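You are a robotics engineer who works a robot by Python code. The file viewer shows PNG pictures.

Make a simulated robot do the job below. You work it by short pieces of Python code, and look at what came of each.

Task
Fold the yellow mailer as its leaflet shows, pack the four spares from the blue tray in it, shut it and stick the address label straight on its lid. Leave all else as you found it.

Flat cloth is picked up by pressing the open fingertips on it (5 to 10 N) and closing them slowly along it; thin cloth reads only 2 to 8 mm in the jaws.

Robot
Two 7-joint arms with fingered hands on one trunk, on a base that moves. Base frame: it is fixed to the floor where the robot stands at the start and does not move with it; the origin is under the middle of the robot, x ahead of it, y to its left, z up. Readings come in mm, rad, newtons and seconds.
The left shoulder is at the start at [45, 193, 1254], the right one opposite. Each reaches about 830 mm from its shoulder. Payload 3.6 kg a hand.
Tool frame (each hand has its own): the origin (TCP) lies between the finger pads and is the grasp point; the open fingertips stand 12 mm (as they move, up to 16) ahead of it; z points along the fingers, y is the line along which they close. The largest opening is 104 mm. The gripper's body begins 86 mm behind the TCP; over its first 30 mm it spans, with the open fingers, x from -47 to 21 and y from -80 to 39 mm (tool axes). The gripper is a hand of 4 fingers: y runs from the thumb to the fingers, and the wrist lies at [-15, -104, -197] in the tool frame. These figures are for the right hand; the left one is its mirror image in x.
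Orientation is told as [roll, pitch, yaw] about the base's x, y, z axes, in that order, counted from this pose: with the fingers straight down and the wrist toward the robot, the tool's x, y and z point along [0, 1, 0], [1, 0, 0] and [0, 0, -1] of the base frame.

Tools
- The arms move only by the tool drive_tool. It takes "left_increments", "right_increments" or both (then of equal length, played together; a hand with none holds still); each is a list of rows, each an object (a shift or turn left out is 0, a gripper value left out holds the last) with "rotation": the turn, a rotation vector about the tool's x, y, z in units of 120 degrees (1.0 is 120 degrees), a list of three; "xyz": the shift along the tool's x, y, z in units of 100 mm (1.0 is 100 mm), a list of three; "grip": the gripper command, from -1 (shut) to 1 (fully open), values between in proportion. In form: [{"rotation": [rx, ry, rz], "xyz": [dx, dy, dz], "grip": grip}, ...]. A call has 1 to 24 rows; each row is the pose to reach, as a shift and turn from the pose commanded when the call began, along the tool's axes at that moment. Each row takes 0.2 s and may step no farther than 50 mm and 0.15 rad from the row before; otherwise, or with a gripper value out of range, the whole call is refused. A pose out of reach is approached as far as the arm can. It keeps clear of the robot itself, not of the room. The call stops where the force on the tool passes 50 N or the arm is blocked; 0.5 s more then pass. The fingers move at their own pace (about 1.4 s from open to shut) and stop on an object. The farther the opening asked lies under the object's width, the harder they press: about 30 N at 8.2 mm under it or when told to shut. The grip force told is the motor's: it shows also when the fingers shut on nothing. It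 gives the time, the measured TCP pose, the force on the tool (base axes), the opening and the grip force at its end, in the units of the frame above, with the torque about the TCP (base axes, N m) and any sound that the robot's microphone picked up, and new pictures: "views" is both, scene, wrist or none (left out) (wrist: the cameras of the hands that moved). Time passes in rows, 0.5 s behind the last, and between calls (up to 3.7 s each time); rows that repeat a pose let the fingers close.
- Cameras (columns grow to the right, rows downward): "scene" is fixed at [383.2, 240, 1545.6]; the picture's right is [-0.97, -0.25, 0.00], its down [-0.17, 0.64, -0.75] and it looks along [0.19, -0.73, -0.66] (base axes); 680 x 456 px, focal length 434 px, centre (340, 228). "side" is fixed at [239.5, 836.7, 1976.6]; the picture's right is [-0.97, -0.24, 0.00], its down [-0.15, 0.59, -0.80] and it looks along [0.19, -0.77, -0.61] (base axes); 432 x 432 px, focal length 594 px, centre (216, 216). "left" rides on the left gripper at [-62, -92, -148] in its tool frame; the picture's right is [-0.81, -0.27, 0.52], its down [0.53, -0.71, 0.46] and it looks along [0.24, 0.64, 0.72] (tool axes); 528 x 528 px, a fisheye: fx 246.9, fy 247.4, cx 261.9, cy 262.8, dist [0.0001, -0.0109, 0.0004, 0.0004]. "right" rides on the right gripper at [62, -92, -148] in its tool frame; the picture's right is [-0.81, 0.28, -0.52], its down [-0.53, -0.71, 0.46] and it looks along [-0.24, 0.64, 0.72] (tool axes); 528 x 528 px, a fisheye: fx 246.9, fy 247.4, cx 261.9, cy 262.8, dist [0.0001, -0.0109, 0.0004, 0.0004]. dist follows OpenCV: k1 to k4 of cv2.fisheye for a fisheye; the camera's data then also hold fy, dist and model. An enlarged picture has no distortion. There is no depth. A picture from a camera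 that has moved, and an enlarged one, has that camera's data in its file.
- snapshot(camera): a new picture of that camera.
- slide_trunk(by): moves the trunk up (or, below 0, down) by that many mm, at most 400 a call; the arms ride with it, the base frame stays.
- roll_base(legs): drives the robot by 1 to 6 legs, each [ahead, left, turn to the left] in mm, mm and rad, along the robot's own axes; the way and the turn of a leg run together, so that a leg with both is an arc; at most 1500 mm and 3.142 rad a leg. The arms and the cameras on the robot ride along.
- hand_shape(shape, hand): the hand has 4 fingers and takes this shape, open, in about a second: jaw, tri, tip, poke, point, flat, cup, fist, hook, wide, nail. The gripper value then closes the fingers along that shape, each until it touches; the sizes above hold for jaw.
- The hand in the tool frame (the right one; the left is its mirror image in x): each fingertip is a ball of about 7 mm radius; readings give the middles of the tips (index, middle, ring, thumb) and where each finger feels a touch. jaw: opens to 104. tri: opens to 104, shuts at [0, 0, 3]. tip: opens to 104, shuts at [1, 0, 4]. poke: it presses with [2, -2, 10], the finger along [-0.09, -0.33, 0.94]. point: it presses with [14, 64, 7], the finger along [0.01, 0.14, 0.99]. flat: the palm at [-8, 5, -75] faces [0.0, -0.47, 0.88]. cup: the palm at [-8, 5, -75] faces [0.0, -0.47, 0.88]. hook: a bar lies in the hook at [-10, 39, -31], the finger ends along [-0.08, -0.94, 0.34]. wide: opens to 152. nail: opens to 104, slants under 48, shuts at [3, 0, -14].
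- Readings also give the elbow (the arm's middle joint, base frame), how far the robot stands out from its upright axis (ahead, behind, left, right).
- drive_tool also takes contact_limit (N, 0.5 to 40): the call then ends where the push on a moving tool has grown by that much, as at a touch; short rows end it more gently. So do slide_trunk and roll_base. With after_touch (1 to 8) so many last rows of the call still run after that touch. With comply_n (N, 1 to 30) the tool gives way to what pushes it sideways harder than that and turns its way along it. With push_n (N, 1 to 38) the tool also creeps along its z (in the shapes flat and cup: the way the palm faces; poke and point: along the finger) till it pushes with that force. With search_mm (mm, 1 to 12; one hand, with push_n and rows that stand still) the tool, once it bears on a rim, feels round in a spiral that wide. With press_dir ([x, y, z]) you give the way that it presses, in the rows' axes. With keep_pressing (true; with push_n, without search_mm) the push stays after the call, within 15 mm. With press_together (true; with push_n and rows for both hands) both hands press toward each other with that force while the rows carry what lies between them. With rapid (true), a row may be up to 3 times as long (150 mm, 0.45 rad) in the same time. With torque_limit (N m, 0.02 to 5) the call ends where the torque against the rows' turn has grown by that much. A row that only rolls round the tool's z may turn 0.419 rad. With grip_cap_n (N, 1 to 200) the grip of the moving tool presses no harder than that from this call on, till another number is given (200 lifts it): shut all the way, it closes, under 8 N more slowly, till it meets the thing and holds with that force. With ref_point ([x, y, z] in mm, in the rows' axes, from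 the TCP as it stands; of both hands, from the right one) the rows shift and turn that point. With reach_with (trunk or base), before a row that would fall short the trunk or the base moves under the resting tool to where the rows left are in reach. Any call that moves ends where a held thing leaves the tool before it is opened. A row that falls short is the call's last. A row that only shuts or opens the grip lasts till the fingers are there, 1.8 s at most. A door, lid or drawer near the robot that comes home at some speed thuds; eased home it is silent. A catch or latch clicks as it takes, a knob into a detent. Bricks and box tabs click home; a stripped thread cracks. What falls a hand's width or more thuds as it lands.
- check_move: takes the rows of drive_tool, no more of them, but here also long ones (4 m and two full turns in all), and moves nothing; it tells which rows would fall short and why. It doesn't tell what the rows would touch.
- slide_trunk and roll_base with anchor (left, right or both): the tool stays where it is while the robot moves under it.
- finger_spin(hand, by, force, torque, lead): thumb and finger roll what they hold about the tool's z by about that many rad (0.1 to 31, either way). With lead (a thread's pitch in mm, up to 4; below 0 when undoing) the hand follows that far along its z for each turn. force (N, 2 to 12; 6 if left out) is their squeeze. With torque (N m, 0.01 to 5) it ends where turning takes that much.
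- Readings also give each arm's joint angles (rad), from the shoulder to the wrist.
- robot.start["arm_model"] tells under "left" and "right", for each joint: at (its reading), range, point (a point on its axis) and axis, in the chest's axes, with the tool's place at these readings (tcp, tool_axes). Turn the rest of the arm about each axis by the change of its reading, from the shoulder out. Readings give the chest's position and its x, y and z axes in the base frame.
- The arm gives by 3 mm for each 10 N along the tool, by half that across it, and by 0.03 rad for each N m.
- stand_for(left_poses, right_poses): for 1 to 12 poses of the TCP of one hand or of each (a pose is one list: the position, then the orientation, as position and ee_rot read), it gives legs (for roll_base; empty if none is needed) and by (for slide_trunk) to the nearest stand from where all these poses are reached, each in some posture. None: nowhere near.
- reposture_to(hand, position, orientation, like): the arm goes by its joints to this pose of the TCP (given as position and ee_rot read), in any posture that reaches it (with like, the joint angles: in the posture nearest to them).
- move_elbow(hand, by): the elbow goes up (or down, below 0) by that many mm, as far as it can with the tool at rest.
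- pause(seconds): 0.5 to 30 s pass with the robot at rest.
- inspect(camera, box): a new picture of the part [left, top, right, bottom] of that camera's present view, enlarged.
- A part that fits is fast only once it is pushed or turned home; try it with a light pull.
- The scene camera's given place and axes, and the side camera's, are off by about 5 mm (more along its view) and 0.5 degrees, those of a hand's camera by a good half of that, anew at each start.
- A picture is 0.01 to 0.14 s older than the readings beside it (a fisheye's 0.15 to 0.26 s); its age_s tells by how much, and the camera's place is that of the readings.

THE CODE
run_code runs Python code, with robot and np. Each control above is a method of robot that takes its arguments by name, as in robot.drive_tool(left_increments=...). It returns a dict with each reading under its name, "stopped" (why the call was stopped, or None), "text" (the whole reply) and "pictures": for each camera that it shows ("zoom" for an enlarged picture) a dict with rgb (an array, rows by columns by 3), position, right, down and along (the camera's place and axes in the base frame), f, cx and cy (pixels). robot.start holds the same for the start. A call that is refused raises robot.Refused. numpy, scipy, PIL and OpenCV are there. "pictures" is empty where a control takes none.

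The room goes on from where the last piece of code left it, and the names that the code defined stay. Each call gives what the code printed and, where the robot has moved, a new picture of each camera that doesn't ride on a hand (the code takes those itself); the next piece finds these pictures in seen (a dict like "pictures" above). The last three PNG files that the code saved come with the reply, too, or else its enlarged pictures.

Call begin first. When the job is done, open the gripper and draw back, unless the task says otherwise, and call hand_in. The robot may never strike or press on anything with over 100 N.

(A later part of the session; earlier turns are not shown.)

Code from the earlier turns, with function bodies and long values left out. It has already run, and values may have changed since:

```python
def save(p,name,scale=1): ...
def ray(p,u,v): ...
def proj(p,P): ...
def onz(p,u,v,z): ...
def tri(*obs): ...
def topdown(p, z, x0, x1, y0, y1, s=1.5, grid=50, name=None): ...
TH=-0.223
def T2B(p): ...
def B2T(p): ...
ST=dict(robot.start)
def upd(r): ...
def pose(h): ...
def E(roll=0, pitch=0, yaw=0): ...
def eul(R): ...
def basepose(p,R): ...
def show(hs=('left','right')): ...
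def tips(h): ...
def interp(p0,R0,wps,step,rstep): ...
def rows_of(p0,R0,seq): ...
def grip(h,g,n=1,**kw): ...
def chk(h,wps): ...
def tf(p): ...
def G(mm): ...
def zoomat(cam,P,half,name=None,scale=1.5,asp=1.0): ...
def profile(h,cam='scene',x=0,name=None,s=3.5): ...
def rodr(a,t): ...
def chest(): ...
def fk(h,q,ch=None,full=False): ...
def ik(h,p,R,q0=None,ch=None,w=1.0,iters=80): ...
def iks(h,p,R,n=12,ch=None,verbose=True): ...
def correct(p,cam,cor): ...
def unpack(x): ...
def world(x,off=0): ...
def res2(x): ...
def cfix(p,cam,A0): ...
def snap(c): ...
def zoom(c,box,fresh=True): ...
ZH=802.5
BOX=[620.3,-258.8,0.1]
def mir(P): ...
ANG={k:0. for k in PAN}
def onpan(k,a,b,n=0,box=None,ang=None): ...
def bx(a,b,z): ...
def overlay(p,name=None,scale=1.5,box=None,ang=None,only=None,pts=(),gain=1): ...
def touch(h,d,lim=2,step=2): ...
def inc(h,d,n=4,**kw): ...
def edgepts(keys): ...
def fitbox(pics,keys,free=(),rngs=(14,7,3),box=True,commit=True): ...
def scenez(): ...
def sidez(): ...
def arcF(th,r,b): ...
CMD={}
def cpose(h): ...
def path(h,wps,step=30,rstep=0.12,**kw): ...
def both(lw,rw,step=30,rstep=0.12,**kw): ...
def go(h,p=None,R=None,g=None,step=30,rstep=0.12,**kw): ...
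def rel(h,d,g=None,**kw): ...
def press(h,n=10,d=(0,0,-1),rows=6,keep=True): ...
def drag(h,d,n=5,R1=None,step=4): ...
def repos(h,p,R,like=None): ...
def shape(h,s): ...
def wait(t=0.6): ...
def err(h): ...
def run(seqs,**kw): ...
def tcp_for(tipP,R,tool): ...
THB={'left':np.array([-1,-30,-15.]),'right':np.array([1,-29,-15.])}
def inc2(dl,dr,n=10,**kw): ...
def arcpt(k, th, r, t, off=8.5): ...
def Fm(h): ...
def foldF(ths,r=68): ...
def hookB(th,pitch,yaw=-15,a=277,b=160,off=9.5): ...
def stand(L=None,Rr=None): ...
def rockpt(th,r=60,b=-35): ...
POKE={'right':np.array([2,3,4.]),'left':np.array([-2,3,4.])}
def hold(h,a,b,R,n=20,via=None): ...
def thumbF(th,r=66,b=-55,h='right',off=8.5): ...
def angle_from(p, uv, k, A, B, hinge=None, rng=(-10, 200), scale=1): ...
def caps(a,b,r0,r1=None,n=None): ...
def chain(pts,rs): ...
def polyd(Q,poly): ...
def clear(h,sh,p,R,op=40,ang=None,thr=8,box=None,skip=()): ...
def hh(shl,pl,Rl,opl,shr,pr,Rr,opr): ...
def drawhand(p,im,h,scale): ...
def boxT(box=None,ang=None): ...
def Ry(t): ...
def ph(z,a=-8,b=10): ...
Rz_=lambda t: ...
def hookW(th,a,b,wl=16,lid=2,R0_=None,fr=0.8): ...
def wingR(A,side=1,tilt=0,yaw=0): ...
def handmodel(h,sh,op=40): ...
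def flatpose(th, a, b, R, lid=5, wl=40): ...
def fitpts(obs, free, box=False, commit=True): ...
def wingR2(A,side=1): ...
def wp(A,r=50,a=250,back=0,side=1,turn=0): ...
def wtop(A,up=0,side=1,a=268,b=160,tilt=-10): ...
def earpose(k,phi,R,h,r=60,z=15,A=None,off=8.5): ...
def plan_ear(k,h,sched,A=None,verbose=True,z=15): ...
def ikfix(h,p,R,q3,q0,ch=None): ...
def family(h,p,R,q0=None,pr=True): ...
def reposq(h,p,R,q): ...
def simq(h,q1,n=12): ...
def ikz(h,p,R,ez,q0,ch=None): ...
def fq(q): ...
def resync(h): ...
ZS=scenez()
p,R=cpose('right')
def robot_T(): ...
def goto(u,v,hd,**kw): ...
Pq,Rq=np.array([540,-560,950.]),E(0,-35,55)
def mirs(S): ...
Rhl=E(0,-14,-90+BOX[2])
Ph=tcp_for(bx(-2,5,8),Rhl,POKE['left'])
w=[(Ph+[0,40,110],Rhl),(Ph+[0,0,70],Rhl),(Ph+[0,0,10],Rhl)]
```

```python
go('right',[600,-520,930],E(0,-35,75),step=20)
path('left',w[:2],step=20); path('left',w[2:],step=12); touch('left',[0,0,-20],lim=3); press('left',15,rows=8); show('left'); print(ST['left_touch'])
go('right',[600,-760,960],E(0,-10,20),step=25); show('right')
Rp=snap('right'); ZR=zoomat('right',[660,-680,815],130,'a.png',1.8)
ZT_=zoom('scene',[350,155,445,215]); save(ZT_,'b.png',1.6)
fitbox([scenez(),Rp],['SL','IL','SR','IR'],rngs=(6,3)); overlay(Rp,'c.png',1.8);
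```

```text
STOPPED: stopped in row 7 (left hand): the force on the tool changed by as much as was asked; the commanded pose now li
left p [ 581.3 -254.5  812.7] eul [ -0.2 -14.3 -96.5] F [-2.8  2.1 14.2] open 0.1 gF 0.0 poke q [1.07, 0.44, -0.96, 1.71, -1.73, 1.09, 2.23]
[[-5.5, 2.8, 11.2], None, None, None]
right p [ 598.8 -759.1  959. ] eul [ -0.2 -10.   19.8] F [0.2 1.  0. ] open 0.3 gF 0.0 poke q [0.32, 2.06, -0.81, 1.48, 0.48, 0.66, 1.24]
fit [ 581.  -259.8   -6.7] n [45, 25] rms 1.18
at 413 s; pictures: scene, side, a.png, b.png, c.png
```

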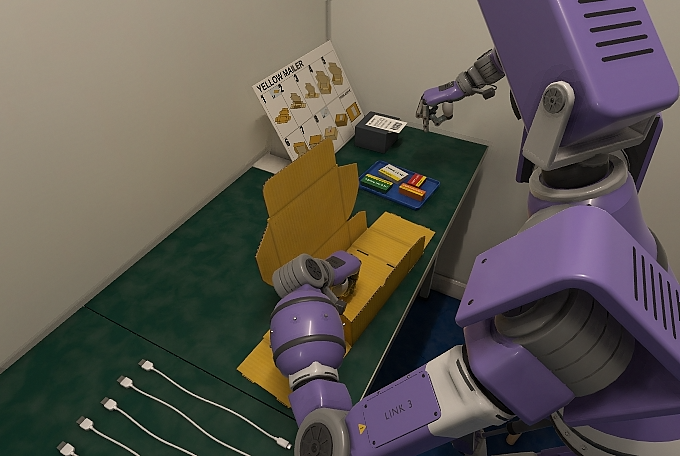

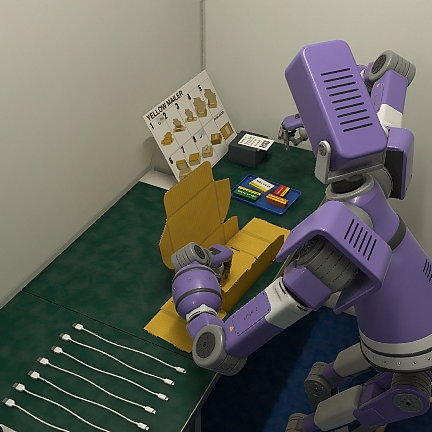

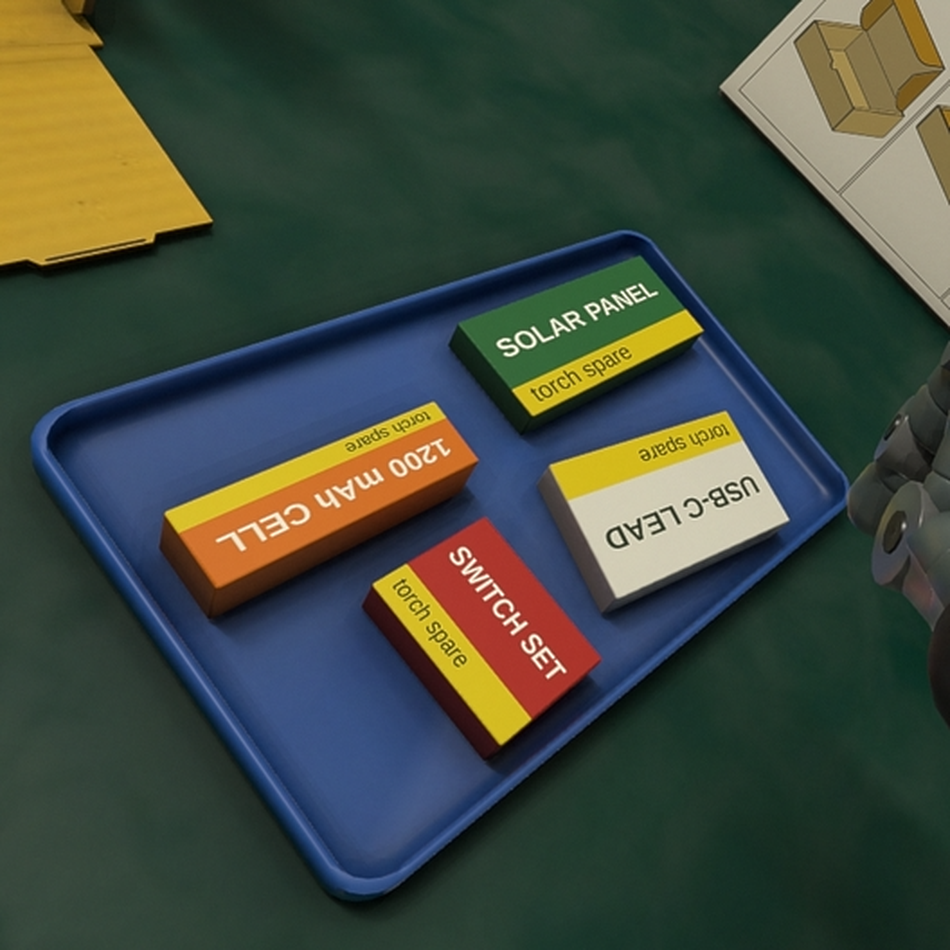

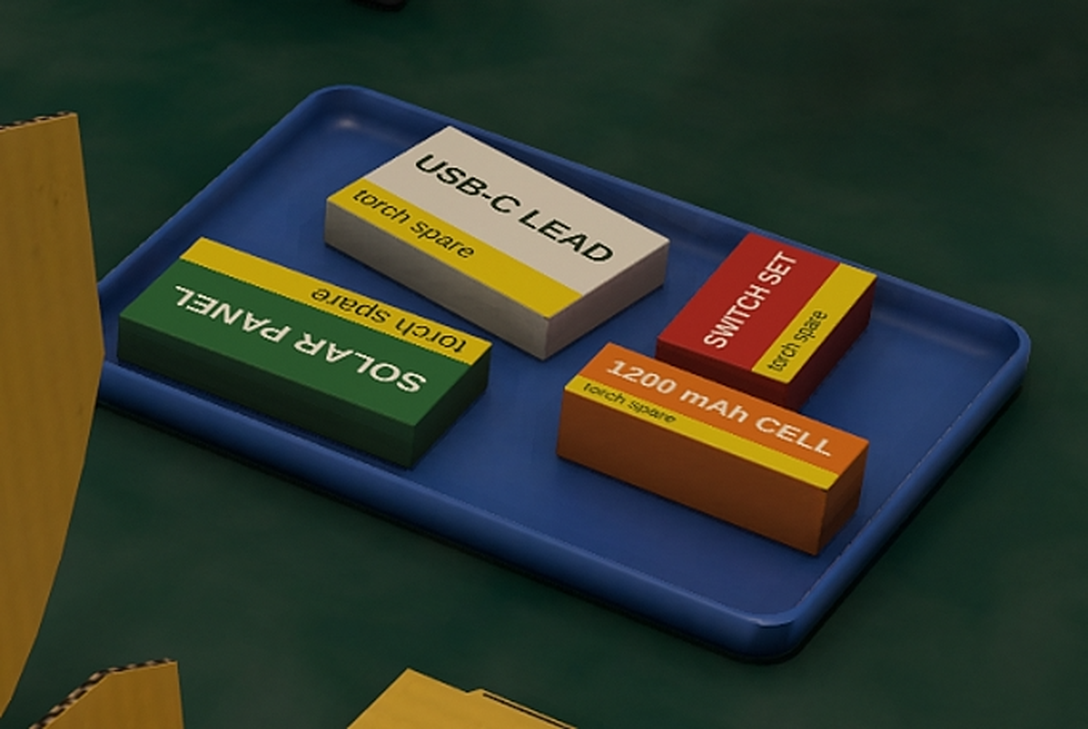

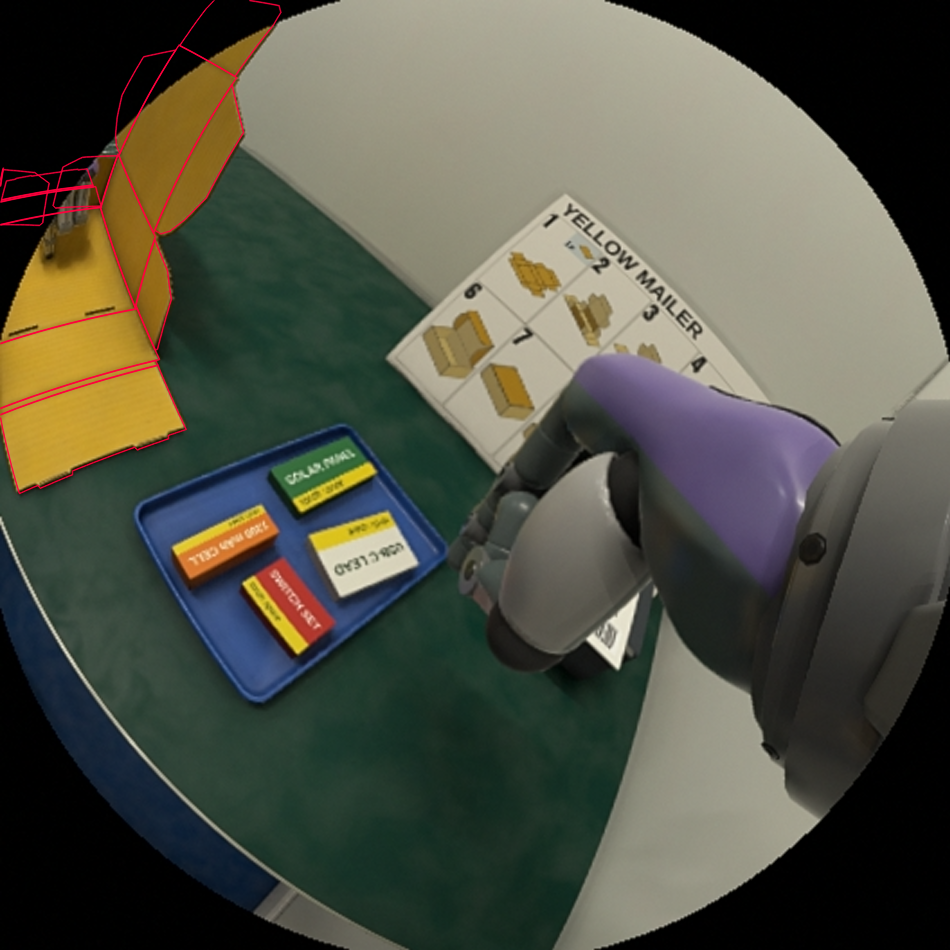

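```python
def T2(pa,sa,ua,pb,sb,ub): return tri((pa,(ua[0]+.5)/sa-.5,(ua[1]+.5)/sa-.5),(pb,(ub[0]+.5)/sb-.5,(ub[1]+.5)/sb-.5))
SP={}
for nm,prs in {'green':[((640,256),(119,317)),((461,323),(413,428)),((527,415),(491,343)),((703,328),(198,237))],
 'white':[((727,411),(328,198)),((550,465),(550,317)),((614,598),(668,239)),((789,519),(447,126))],
 'orange':[((437,401),(565,389)),((165,512),(829,489)),((215,588),(867,441)),((477,462),(609,342))],
 'red':[((484,516),(657,341)),((372,583),(789,383)),((502,745),(876,275)),((600,660),(749,232))]}.items():
    o=[T2(ZR,1.8,a,ZT_,1.6,b) for a,b in prs]; C=np.array([x[0] for x in o])
    du=(C[0]-C[1]+C[3]-C[2])/2; dv=(C[0]-C[3]+C[1]-C[2])/2
    SP[nm]=dict(c=C.mean(0),lu=np.linalg.norm(du),lv=np.linalg.norm(dv),yaw=np.degrees(np.arctan2(du[1],du[0])+np.arctan2(-dv[0],dv[1]))/2)
    print(nm,SP[nm],[x[1][0] for x in o])
print('tray',T2(ZR,1.8,(45,415),ZT_,1.6,(785,622)),T2(ZR,1.8,(350,885),ZT_,1.6,(1022,335)))
SFR=[(0,5,-42,15,25,65),(0,5,-42,15,8.5,65),(15,5,-42,22,8.5,64),(30,3,-42,30,8.5,62),(50,0,-42,42,8.5,60),(75,0,-40,58,8.5,60),(100,0,-38,75,8.5,60),(113,0,-38,82,8.5,60),(123,0,-38,88,8.5,60)]
WF=plan_ear('eFR','right',SFR)
SBR=[(0,10,-36,90,28,66),(0,10,-36,90,10,66),(25,8,-36,88,9,64),(50,4,-38,85,8.5,62),(75,0,-40,82,8.5,60),(95,0,-40,80,8.5,60),(110,0,-41,78,8.5,60),(123,0,-42,72,8.5,60)]
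WB=plan_ear('eBR','right',SBR)
for P,R in WF+WB:
    S=handmodel('right','poke'); print([ (k,(lambda Q:(Q[np.argmin(Q[:,2]-S[k][:,3])]-[0,0,S[k][np.argmin(Q[:,2]-S[k][:,3]),3]]).round())(S[k][:,:3]@R.T+P)) for k in('wrist','cam')])
```

```text
green {'c': array([ 691.5, -648. ,  816.5]), 'lu': np.float64(84.97671669110713), 'lv': np.float64(40.55851277495611), 'yaw': np.float64(-5.761126413894822)} [0.7, 1.1, 0.3, 0.5]
white {'c': array([ 667.2, -717.3,  816.4]), 'lu': np.float64(75.1098814215355), 'lv': np.float64(48.95806737269842), 'yaw': np.float64(-17.50746476839592)} [0.8, 0.7, 0.1, 0.5]
orange {'c': array([ 584.2, -654. ,  823.4]), 'lu': np.float64(71.85419029023389), 'lv': np.float64(23.302423976756657), 'yaw': np.float64(-7.022923502965674)} [1.0, 0.6, 0.2, 0.1]
red {'c': array([ 590.6, -710.8,  817.9]), 'lu': np.float64(35.484388470611385), 'lv': np.float64(56.32040461771535), 'yaw': np.float64(-3.9436428188347716)} [0.5, 0.5, 0.3, 0.1]
tray (array([ 546.4, -596.9,  814.2]), [2.2, 2.2]) (array([ 530.2, -736.4,  812.8]), [0.7, 0.7])
0 [ 455.  -435.2  820.4] {} ik 0 0.27 [  -3.5 -461.8 1023.9] hh 188
0 [ 471.4 -437.1  819.9] {'index-eFR': 3, 'itip-eFR': -2, 'curl-eFR': -2} ik 0 0.27 [   8.  -484.3 1017.3] hh 179
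15 [ 488.7 -438.2  819.4] {'index-eFR': 3, 'itip-eFR': -2, 'curl-eFR': -1} ik 0 0.32 [  32.5 -529.5 1013.6] hh 170
30 [ 504.9 -434.1  818.9] {'index-eFR': 4, 'itip-eFR': -2, 'curl-eFR': 0} ik 0 0.37 [  58.6 -561.9 1010.5] hh 159
50 [ 523.7 -423.3  818.5] {'index-eFR': 3, 'itip-eFR': -2, 'curl-eFR': 1} ik 0 0.43 [  99.1 -599.5 1010.2] hh 141
75 [ 542.3 -403.7  818.1] {'index-eFR': 2, 'itip-eFR': -2, 'curl-eFR': 1} ik 0 0.55 [ 177.3 -653.2 1030.2] hh 116
100 [ 551.  -378.2  818. ] {'index-eFR': 1, 'itip-eFR': -2, 'curl-eFR': 1} ik 0 0.67 [ 255.3 -673.2 1046.5] hh 84
113 [ 551.  -364.3  818.1] {'index-eFR': 1, 'itip-eFR': -2, 'curl-eFR': 2} ik 0 0.72 [ 282.7 -671.8 1047.1] hh 69
123 [ 548.8 -353.8  818.2] {'index-eFR': 1, 'itip-eFR': -1, 'curl-eFR': 3} ik 0 0.76 [ 303.3 -668.5 1046.5] hh 59
0 [ 669.8 -459.6  816.9] {} ik 0 0.24 [ 440.1 -567.4 1008.9] hh 174
0 [ 652.  -457.6  818.6] {'index-eBR': 0, 'itip-eBR': 2} ik 0 0.28 [ 412.  -582.5  997.4] hh 166
25 [ 623.8 -450.2  821.4] {'index-eBR': 0, 'itip-eBR': 0} ik 0 0.4 [ 358.1 -598.9  978.1] hh 152
50 [ 602.3 -432.5  823.8] {'index-eBR': 1, 'itip-eBR': -1, 'curl-eBR': 4} ik 0 0.51 [ 306.3 -593.2  954.8] hh 135
75 [ 591.  -408.7  825.1] {'index-eBR': 2, 'itip-eBR': -2, 'curl-eBR': 1} ik 0 0.61 [ 267.5 -573.6  934.5] hh 111
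95 [ 588.6 -387.8  825.6] {'index-eBR': 3, 'itip-eBR': -2, 'curl-eBR': -2} ik 0 0.68 [ 256.  -563.2  927.2] hh 91
110 [ 591.5 -372.4  825.4] {'index-eBR': 3, 'itip-eBR': -2, 'curl-eBR': -3} ik 0 0.72 [ 250.9 -551.4  920.1] hh 76
123 [ 597.  -360.2  825. ] {'index-eBR': 4, 'itip-eBR': -2, 'curl-eBR': -3} ik 0 0.76 [ 234.8 -532.9  910.8] hh 65
[('wrist', array([ 321., -481.,  850.])), ('cam', array([ 266., -410.,  853.]))]
[('wrist', array([ 338., -483.,  850.])), ('cam', array([ 282., -412.,  852.]))]
[('wrist', array([ 361., -500.,  849.])), ('cam', array([ 298., -437.,  852.]))]
[('wrist', array([ 385., -508.,  849.])), ('cam', array([ 315., -453.,  850.]))]
[('wrist', array([ 417., -515.,  849.])), ('cam', array([ 339., -474.,  847.]))]
[('wrist', array([ 466., -519.,  854.])), ('cam', array([ 379., -502.,  853.]))]
[('wrist', array([ 513., -508.,  859.])), ('cam', array([ 425., -518.,  859.]))]
[('wrist', array([ 529., -498.,  859.])), ('cam', array([ 443., -518.,  859.]))]
[('wrist', array([ 541., -489.,  859.])), ('cam', array([ 457., -518.,  859.]))]
[('wrist', array([ 693., -593.,  858.])), ('cam', array([ 612., -633.,  871.]))]
[('wrist', array([ 675., -591.,  860.])), ('cam', array([ 594., -631.,  873.]))]
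[('wrist', array([ 637., -584.,  864.])), ('cam', array([ 554., -620.,  875.]))]
[('wrist', array([ 598., -569.,  863.])), ('cam', array([ 513., -596.,  868.]))]
[('wrist', array([ 569., -545.,  861.])), ('cam', array([ 482., -564.,  860.]))]
[('wrist', array([ 562., -523.,  861.])), ('cam', array([ 474., -540.,  860.]))]
[('wrist', array([ 559., -508.,  859.])), ('cam', array([ 472., -521.,  857.]))]
[('wrist', array([ 550., -493.,  856.])), ('cam', array([ 462., -496.,  853.]))]
at 413 s; pictures: none, as the robot has not moved
```

```python
go('right',[620,-580,930],E(5,-36,75),step=25)
Pq,Rq=cpose('right'); q,e,mg,pts=ikz('right',Pq,Rq,1060,[0,1.0,-0.3,1.6,-0.6,1.0,1.2]); print(fq(q)); simq('right',q); reposq('right',Pq,Rq,q)
w=[(WB[0][0]+[-5,-45,40],WB[0][1]),(WB[0][0]+[0,-30,8],WB[0][1])]
for p_,R_,_ in interp(*cpose('right'),w+WB[:1],15,0.3): 
    c=clear('right','poke',p_,R_,thr=10)
    if c: print(p_,c)
t=chk('right',w+WB); print(t)
if 'every row' in t:
    path('right',w,step=15); err('right'); path('right',WB[:1],step=8); err('right')
    path('right',WB[1:4],step=6,rstep=0.06); wait(0.8); show('right'); print(ST['right_touch'])
    ANG['eBR']=50; overlay(scenez(),'a.png')
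```

```text
[0.78, 1.09, -0.19, 1.09, -0.78, 1.67, 1.54]
tcp range [ 554.6 -668.9  928.5] [ 620.  -579.6  971.5] {}
right p [ 621.3 -581.6  929. ] eul [  4.8 -36.1  74.8] F [ 0.1  0.3 -0.9] open 0.3 gF 0.0 poke q [0.77, 1.1, -0.19, 1.1, -0.76, 1.66, 1.54]
[ 669.8 -469.6  819.6] {'itip-table': 10}
[ 669.8 -459.6  816.9] {'itip-table': 7}
every row is in reach
right fingertips at the last pose, as now bent (base frame): [[499.0, -478.0, 824.0], [487.0, -514.0, 859.0], [495.0, -530.0, 862.0], [477.0, -501.0, 854.0]]
right meas-cmd [-1.9  1.8  1.3]
right meas-cmd [-1.5  0.9  0.5]
right p [ 599.3 -432.6  824.1] eul [  3.9 -37.8  78.8] F [ 0.1 -0.1 -0.5] open 0.3 gF 0.2 poke q [0.56, 0.88, -0.25, 1.41, -0.89, 1.33, 1.48]
[[5.1, 3.8, 10.9], None, None, None]
at 428 s; pictures: scene, side, a.png
```

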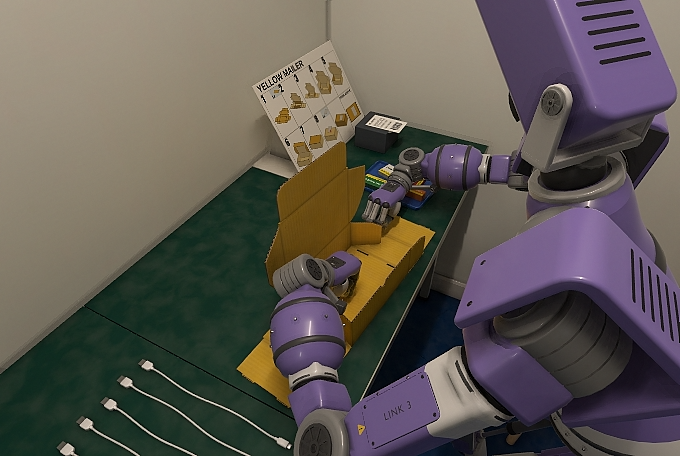

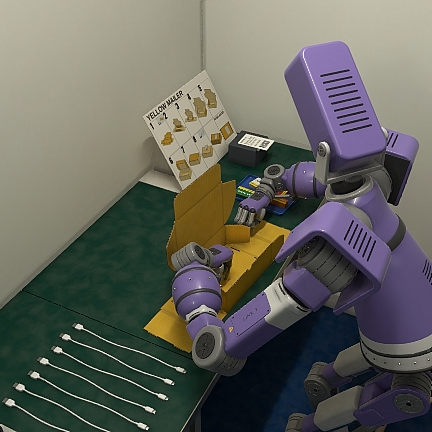

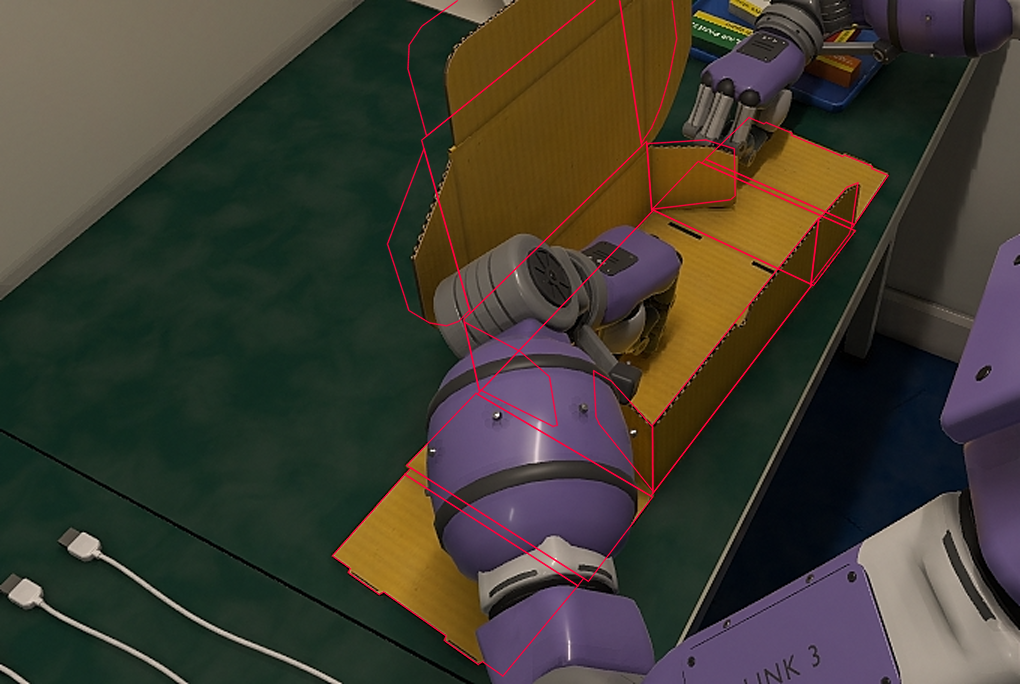

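```python
S2=[(75,0,-43,82,8.5,60),(95,0,-46,80,8.5,60),(110,0,-47,78,8.5,60),(123,0,-48,72,8.5,60)]
path('right',plan_ear('eBR','right',S2,verbose=False,A={'B':86}),step=6,rstep=0.06); wait(2); print(ST['right_touch'])
path('right',plan_ear('eBR','right',[(110,0,-47,78,8.5,60),(95,0,-45,80,8.5,60),(80,0,-42,80,12,60),(70,0,-40,80,40,60)],verbose=False),step=8)
ANG['eBR']=92
overlay(snap('right'),'a.png',1.8)
SFR=mirs([(0,-5,-46,-30,25,64),(0,-5,-46,-30,8.5,64),(15,-5,-46,-38,8.5,63),(30,-3,-46,-47,8.5,62),(50,0,-45,-58,8.5,60),(75,0,-44,-72,8.5,60),(100,0,-44,-85,8.5,60),(112,0,-44,-90,8.5,60),(122,0,-44,-92,8.5,60)])
WF=plan_ear('eFR','right',SFR,verbose=False)
w=[(bx(-20,-235,90),E(0,-40,65)),(bx(-115,-225,85),E(0,-42,35)),(WF[0][0]+[-12,-15,30],WF[0][1]),WF[0]]
for p_,R_,_ in interp(*cpose('right'),w,15,0.3): 
    c=clear('right','poke',p_,R_,thr=10)
    if c: print(p_,c)
print(chk('right',w+WF[1:]))
```

```text
[[-3.4, 2.7, 10.7], None, None, None]
every row is in reach
right fingertips at the last pose, as now bent (base frame): [[456.0, -464.0, 817.0], [455.0, -504.0, 849.0], [468.0, -516.0, 853.0], [442.0, -495.0, 846.0]]
at 437 s; pictures: scene, side, a.png
```

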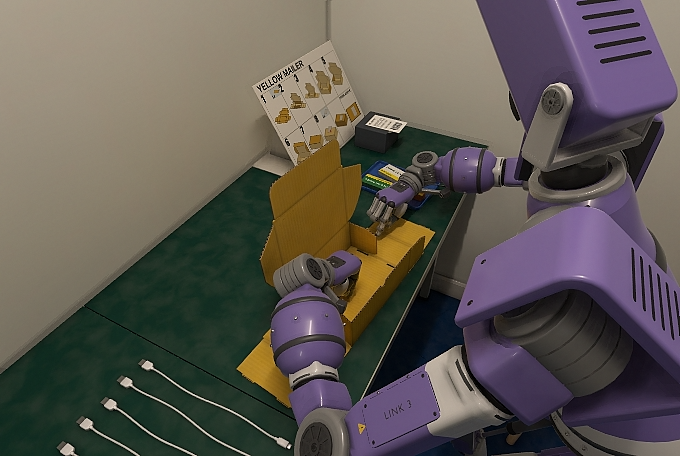

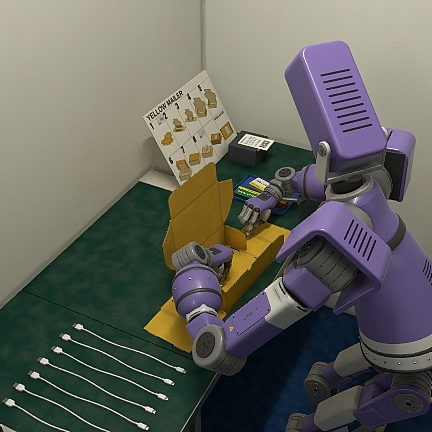

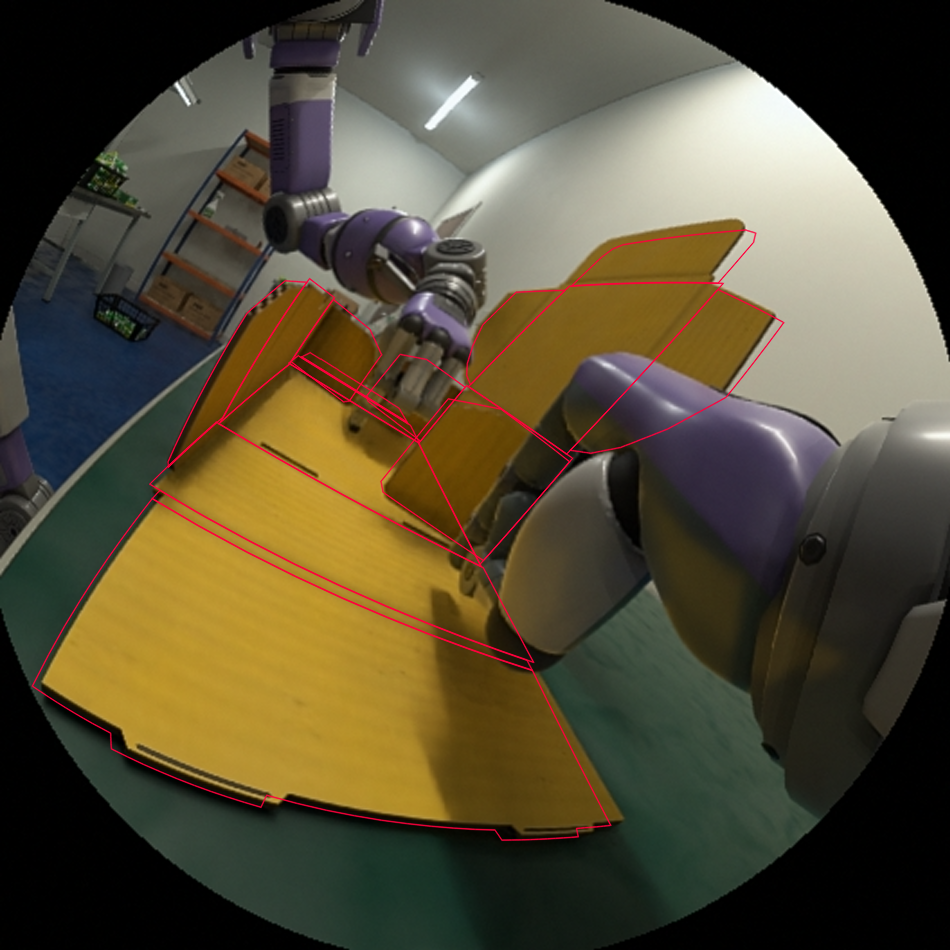

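```python
path('right',w[:3],step=18); err('right'); path('right',WF[:1],step=8); err('right')
path('right',WF[1:],step=6,rstep=0.06); wait(2); print(ST['right_touch']); show()
path('right',plan_ear('eFR','right',mirs([(110,0,-44,-90,8.5,60),(98,0,-44,-85,8.5,60),(80,0,-42,-85,12,60),(70,0,-40,-85,35,60)]),verbose=False),step=8)
path('right',[(cpose('right')[0]+[0,-20,50],E(0,-30,80)),(bx(0,-150,150),E(0,-10,80))],step=20)
ANG['eFR']=95
Rp=snap('right'); overlay(Rp,'a.png',1.8); ZS=scenez(); overlay(ZS,'b.png');
```

```text
right meas-cmd [-3.3  0.2  4.2]
right meas-cmd [-1.8 -0.1  1.8]
[[5.2, 2.5, 10.2], None, [-36.7, 27.1, -32.1], None]
left p [ 581.5 -253.6  811.1] eul [ -0.1 -14.2 -96.5] F [-2.3  1.3 14.2] open 0.1 gF 0.1 poke q [1.07, 0.44, -0.97, 1.71, -1.73, 1.09, 2.24]
right p [ 545.8 -355.   818.8] eul [  0.2 -43.8  85.7] F [ 1.3 -1.   0.1] open 0.3 gF 0.1 poke q [0.36, 0.75, -0.17, 1.63, -0.97, 1.28, 1.45]
at 456 s; pictures: scene, side, a.png, b.png
```

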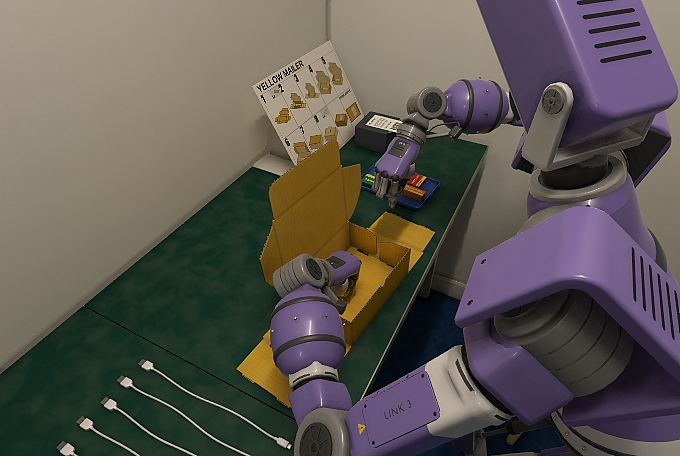

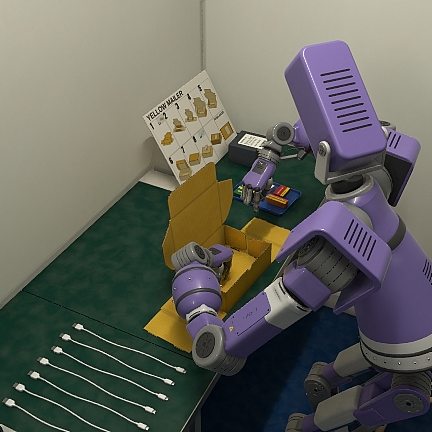

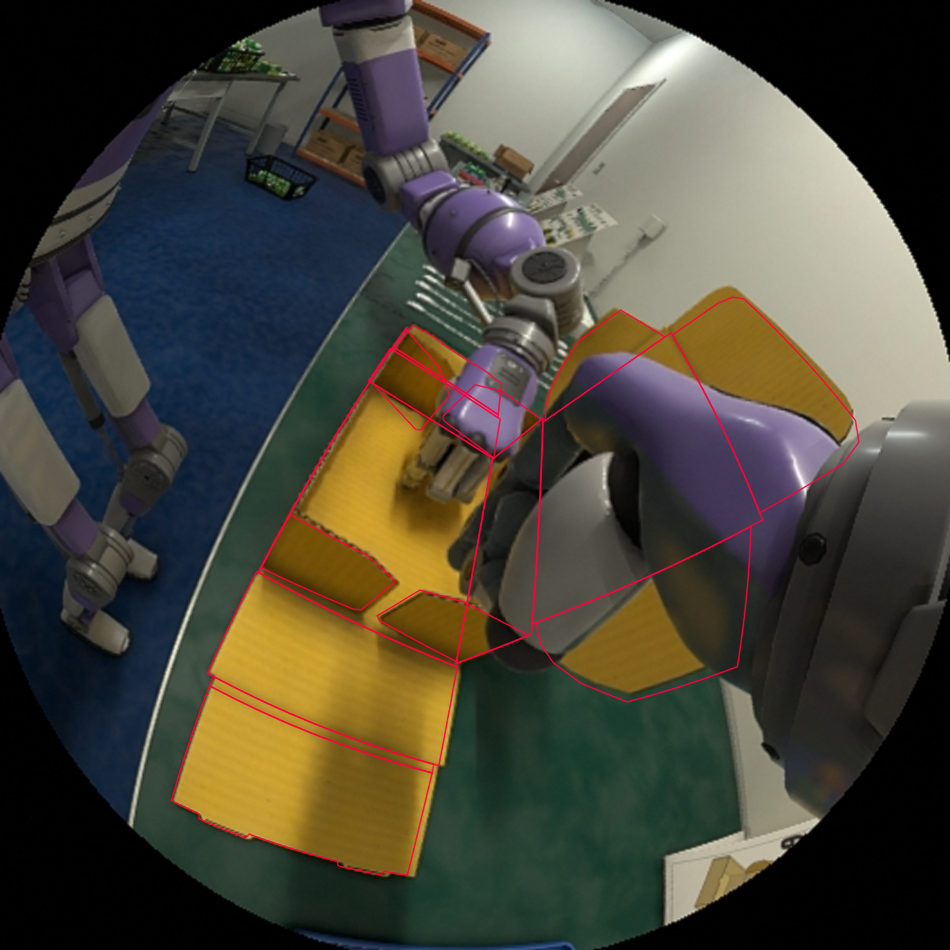

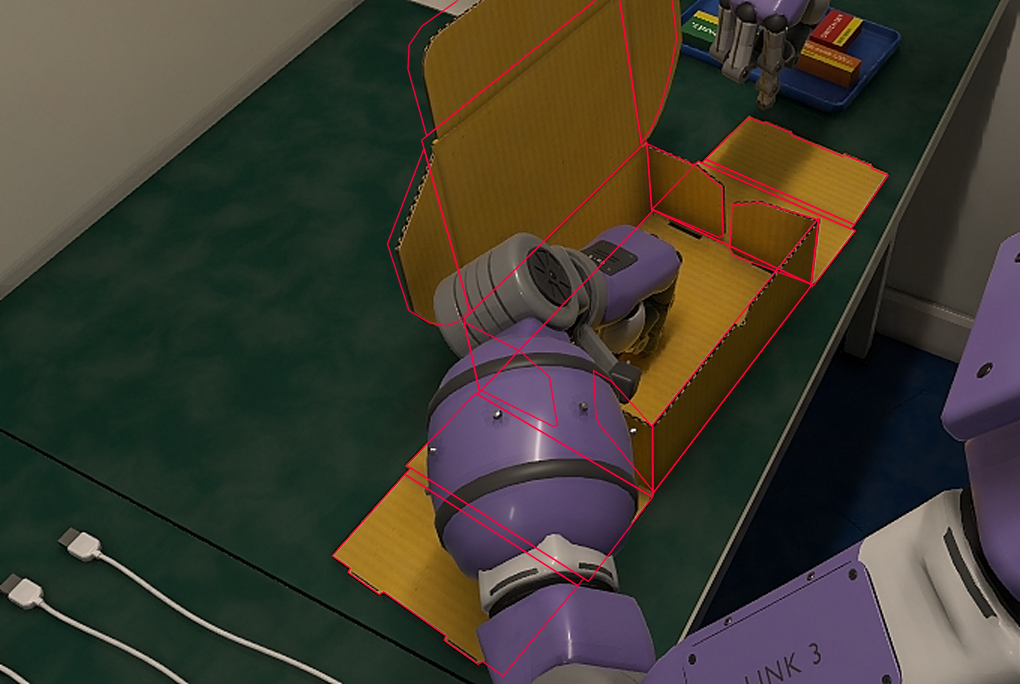

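```python
fitpts([(ZS,(433,140),1.5,'lid',(313,113)),(ZS,(398,248),1.5,'wL',(282,181.5)),(ZS,(648,143),1.5,'B',(158,-120.5)),(Rp,(535,628),1.8,'B',(158,-117))],['B','lid'])
rel('left',[0,0,14],step=7); resync('left')
Ph=tcp_for(bx(5,28,8),Rhl,POKE['left']); print(clear('left','poke',Ph,Rhl,thr=15))
go('left',Ph+[0,0,9],Rhl,step=10); touch('left',[0,0,-20],lim=3); press('left',18,rows=8); show('left')
shape('right','nail')
Rn=E(0,-6,90+BOX[2]); P=tcp_for(bx(0,-297,22),Rn,THB['right'])
w=[(P+[0,0,70],Rn,G(46)),(P,Rn)]
print(chk('right',w+[(tcp_for(arcpt('SR',t,150,0),Rn,THB['right']),Rn) for t in(0,30,60,90)]))
path('right',w,step=18); err('right'); print(tips('right')[[0,3]])
touch('right',[0,0,-20],lim=1.5,step=1); show('right'); print(tips('right')[[0,3]],ST['right_touch'])
z=zoomat('right',pose('right')[0],55,'a.png')
```

```text
fit [ 581.  -259.8   -6.7] {'B': 84.8, 'lid': -1.0} max res 1.9
{'wrist-wL': 8, 'itip-base': 0, 'itip-table': 2, 'thumb-eFL': 4}
STOPPED: stopped in row 8 (left hand): the force on the tool changed by as much as was asked; the commanded pose now li
left p [ 590.8 -232.3  810.8] eul [  0.  -14.6 -97.1] F [-1.5  3.3 19. ] open 0.1 gF 0.0 poke q [1.07, 0.48, -0.94, 1.68, -1.67, 1.11, 2.16]
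every row is in reach
right fingertips at the last pose, as now bent (base frame): [[496.0, -423.0, 945.0], [482.0, -488.0, 987.0], [496.0, -498.0, 994.0], [458.0, -531.0, 933.0]]
right meas-cmd [-1.4  3.1  3.3]
[[ 552.  -493.2  833.6]
 [ 545.1 -553.6  826.2]]
STOPPED: stopped in row 20 (right hand): the force on the tool changed by as much as was asked; the commanded pose now 
right p [ 547.7 -524.2  797.1] eul [ 0.2 -6.1 83.7] F [-0.4  0.3 -0.2] open 44.7 gF 0.1 nail q [0.35, 1.21, -0.23, 1.69, -1.19, 1.14, 1.62]
[[ 550.  -495.7  814.8]
 [ 543.1 -556.1  807.4]] None
at 471 s; pictures: scene, side, a.png
```

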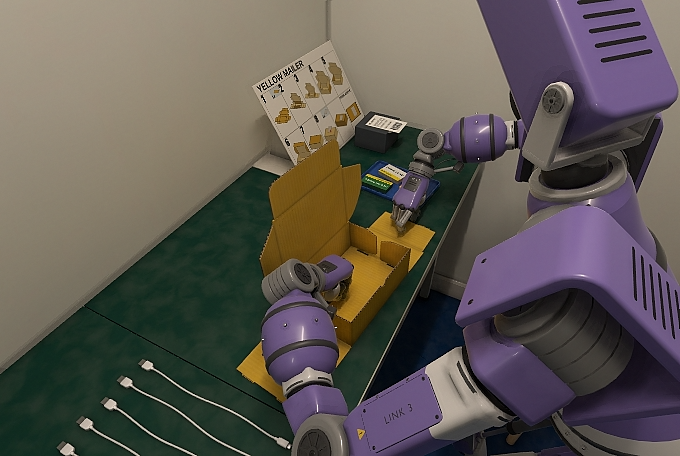

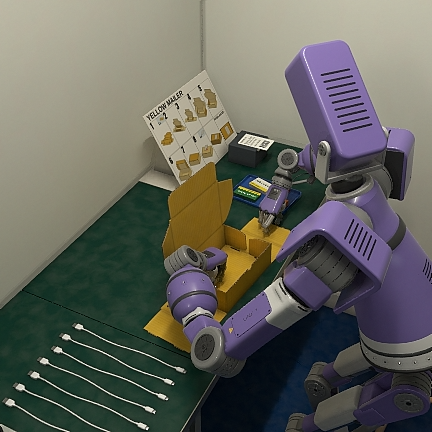

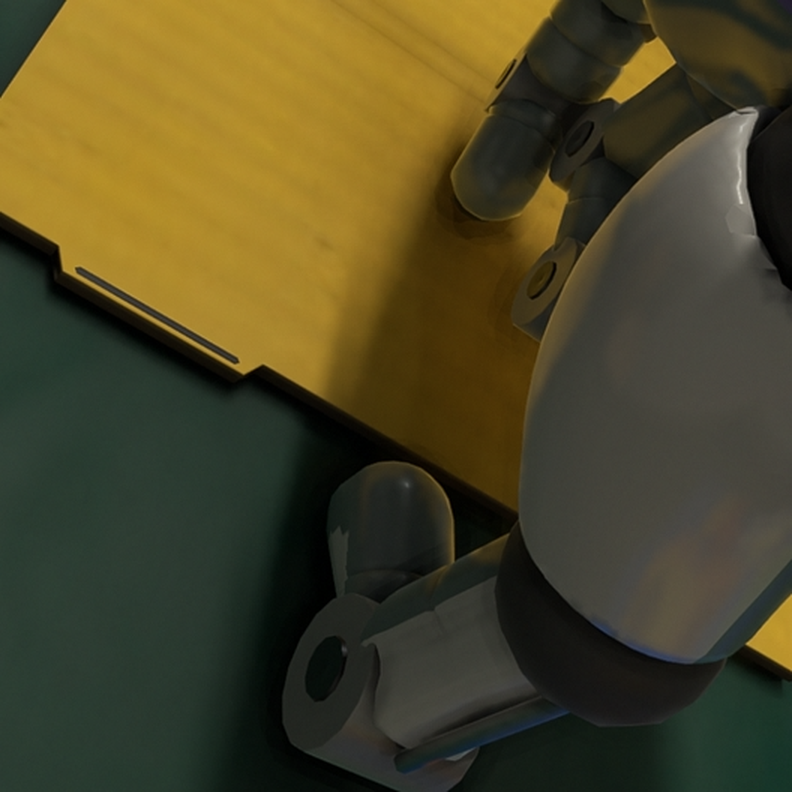

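```python
eb=boxT()['base'][0][:,1]; ea=boxT()['base'][0][:,0]
press('right',2,rows=4,keep=False); show('right')
r=rel('right',eb*18,step=1,contact_limit=5); show('right'); print(ST['right_touch'],tips('right')[3])
p,R=cpose('right')
r=run({'right':[(p,R,None)]*5},push_n=6,press_dir=[float(v) for v in R.T@eb]); show('right'); print(ST['right_touch'])
p,R=cpose('right')
r=run({'right':[(p+[0,0,z]+eb*(160-np.sqrt(160**2-z*z)),R,None) for z in np.arange(1.5,19,1.5)]},push_n=6,press_dir=[float(v) for v in R.T@eb]); show('right'); print(ST['right_touch'])
z=zoomat('right',pose('right')[0],55,'a.png'); overlay(scenez(),'b.png');
```

```text
right p [ 547.3 -524.7  796.7] eul [ 0.2 -6.  83.7] F [-0.1  1.1  2. ] open 45.9 gF 0.1 nail q [0.35, 1.21, -0.23, 1.69, -1.19, 1.14, 1.62]
STOPPED: stopped in row 6 (right hand): the force on the tool changed by as much as was asked; the commanded pose now l
right p [ 548.8 -520.7  796.8] eul [ 0. -6. 84.] F [0.7 0.1 1.9] open 45.3 gF 0.1 nail q [0.36, 1.21, -0.24, 1.7, -1.2, 1.14, 1.63]
[None, None, None, [-3.1, -33.9, -6.8]] [ 545.6 -552.   808.5]
right p [ 548.6 -516.5  796.6] eul [-0.1 -5.8 83.9] F [-0.6 -2.5  2.6] open 46.7 gF 0.0 nail q [0.36, 1.21, -0.25, 1.71, -1.22, 1.13, 1.65]
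[None, None, None, [-2.1, -30.7, -6.9]]
right p [ 549.7 -513.   813.1] eul [-0.1 -5.9 83.9] F [-2.1 -5.5  0.4] open 46.0 gF 0.0 nail q [0.35, 1.24, -0.23, 1.75, -1.19, 1.12, 1.68]
[None, None, None, [3.0, -26.1, -8.4]]
at 478 s; pictures: scene, side, a.png, b.png
```

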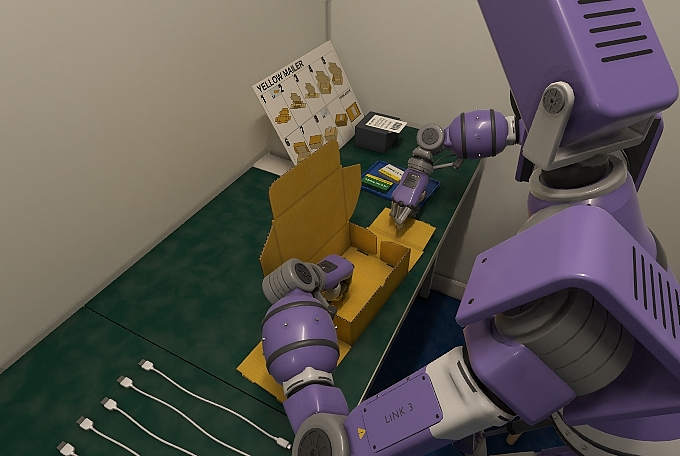

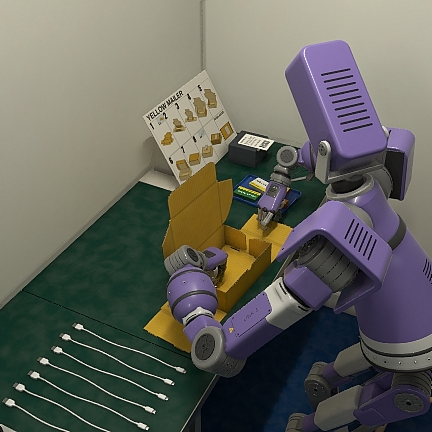

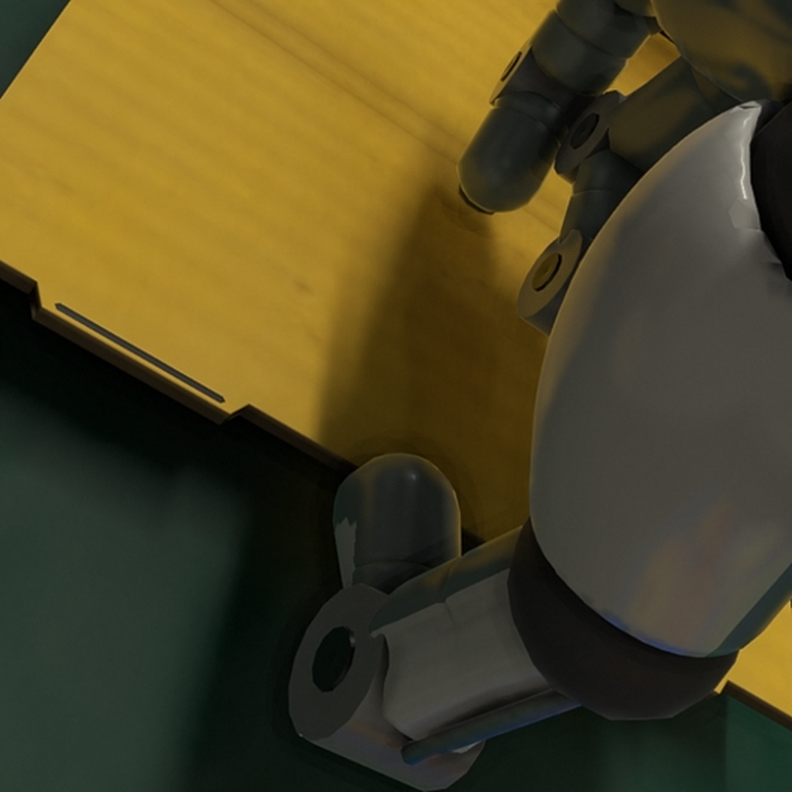

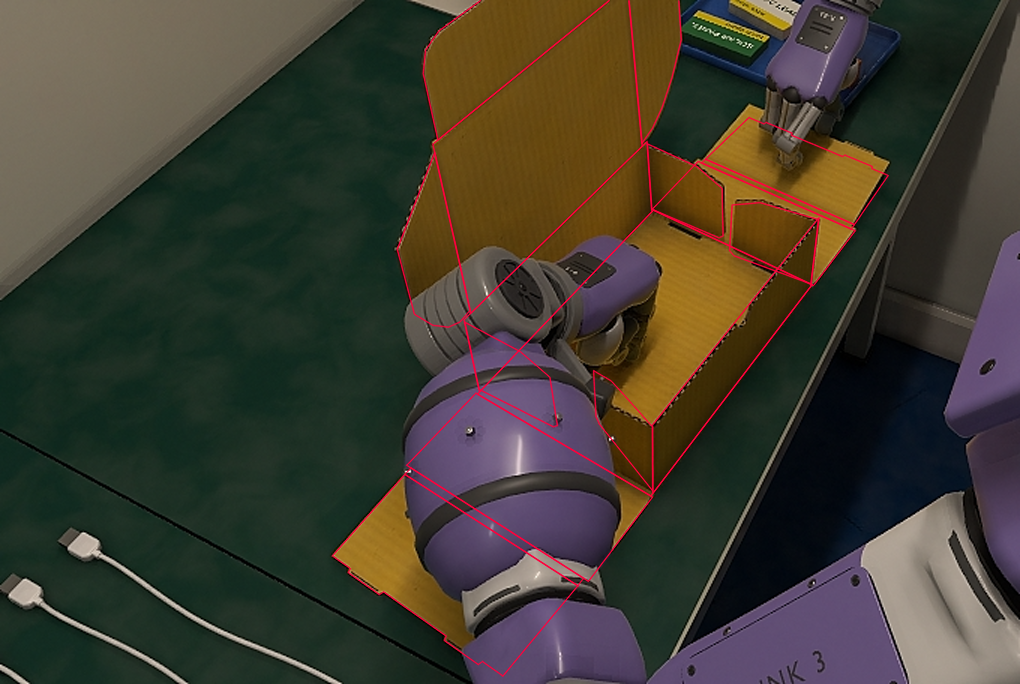

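```python
def edge_lift(h,s,n=4,dist=12,L=100):
    p,R=cpose(h); c=pose(h)[0]+pose(h)[1]@np.array([0,-26,-8.]); hgt=c[2]-ZH
    al=np.arcsin(min(0.95,hgt/L)); inn=-s*eb; d=inn*np.cos(al)-np.array([0,0,np.sin(al)]); t=inn*np.sin(al+0.06)+np.array([0,0,np.cos(al+0.06)])
    r=run({h:[(p+t*x,R,None) for x in np.linspace(dist/8,dist,8)]},push_n=n,press_dir=[float(v) for v in R.T@d])
    T=boxT()['base']; p,R=pose(h); print('contact',T[0].T@(p+R@[0,-26,-8.]-T[1]),Fm(h),ST[h+'_touch'])
    return ST[h+'_touch'] is not None
for i in range(4):
    if not edge_lift('right',-1): break
z=zoomat('right',pose('right')[0],55,'a.png'); overlay(scenez(),'b.png');
```

```text
contact [  -0.2 -279.6   27.9] [-0.4 -3.9  1. ] [None, None, None, [2.6, -24.5, -10.5]]
contact [  -1.4 -275.8   39.5] [-0.5 -3.3  0.7] [None, None, None, [3.6, -26.3, -9.9]]
contact [  -1.6 -270.8   51. ] [-0.4 -4.   0.3] [None, None, None, [3.5, -26.2, -10.2]]
contact [  -1.1 -264.    59.7] [-0.8 -3.1  0.7] [None, None, None, [2.8, -26.4, -9.3]]
at 486 s; pictures: scene, side, a.png, b.png
```

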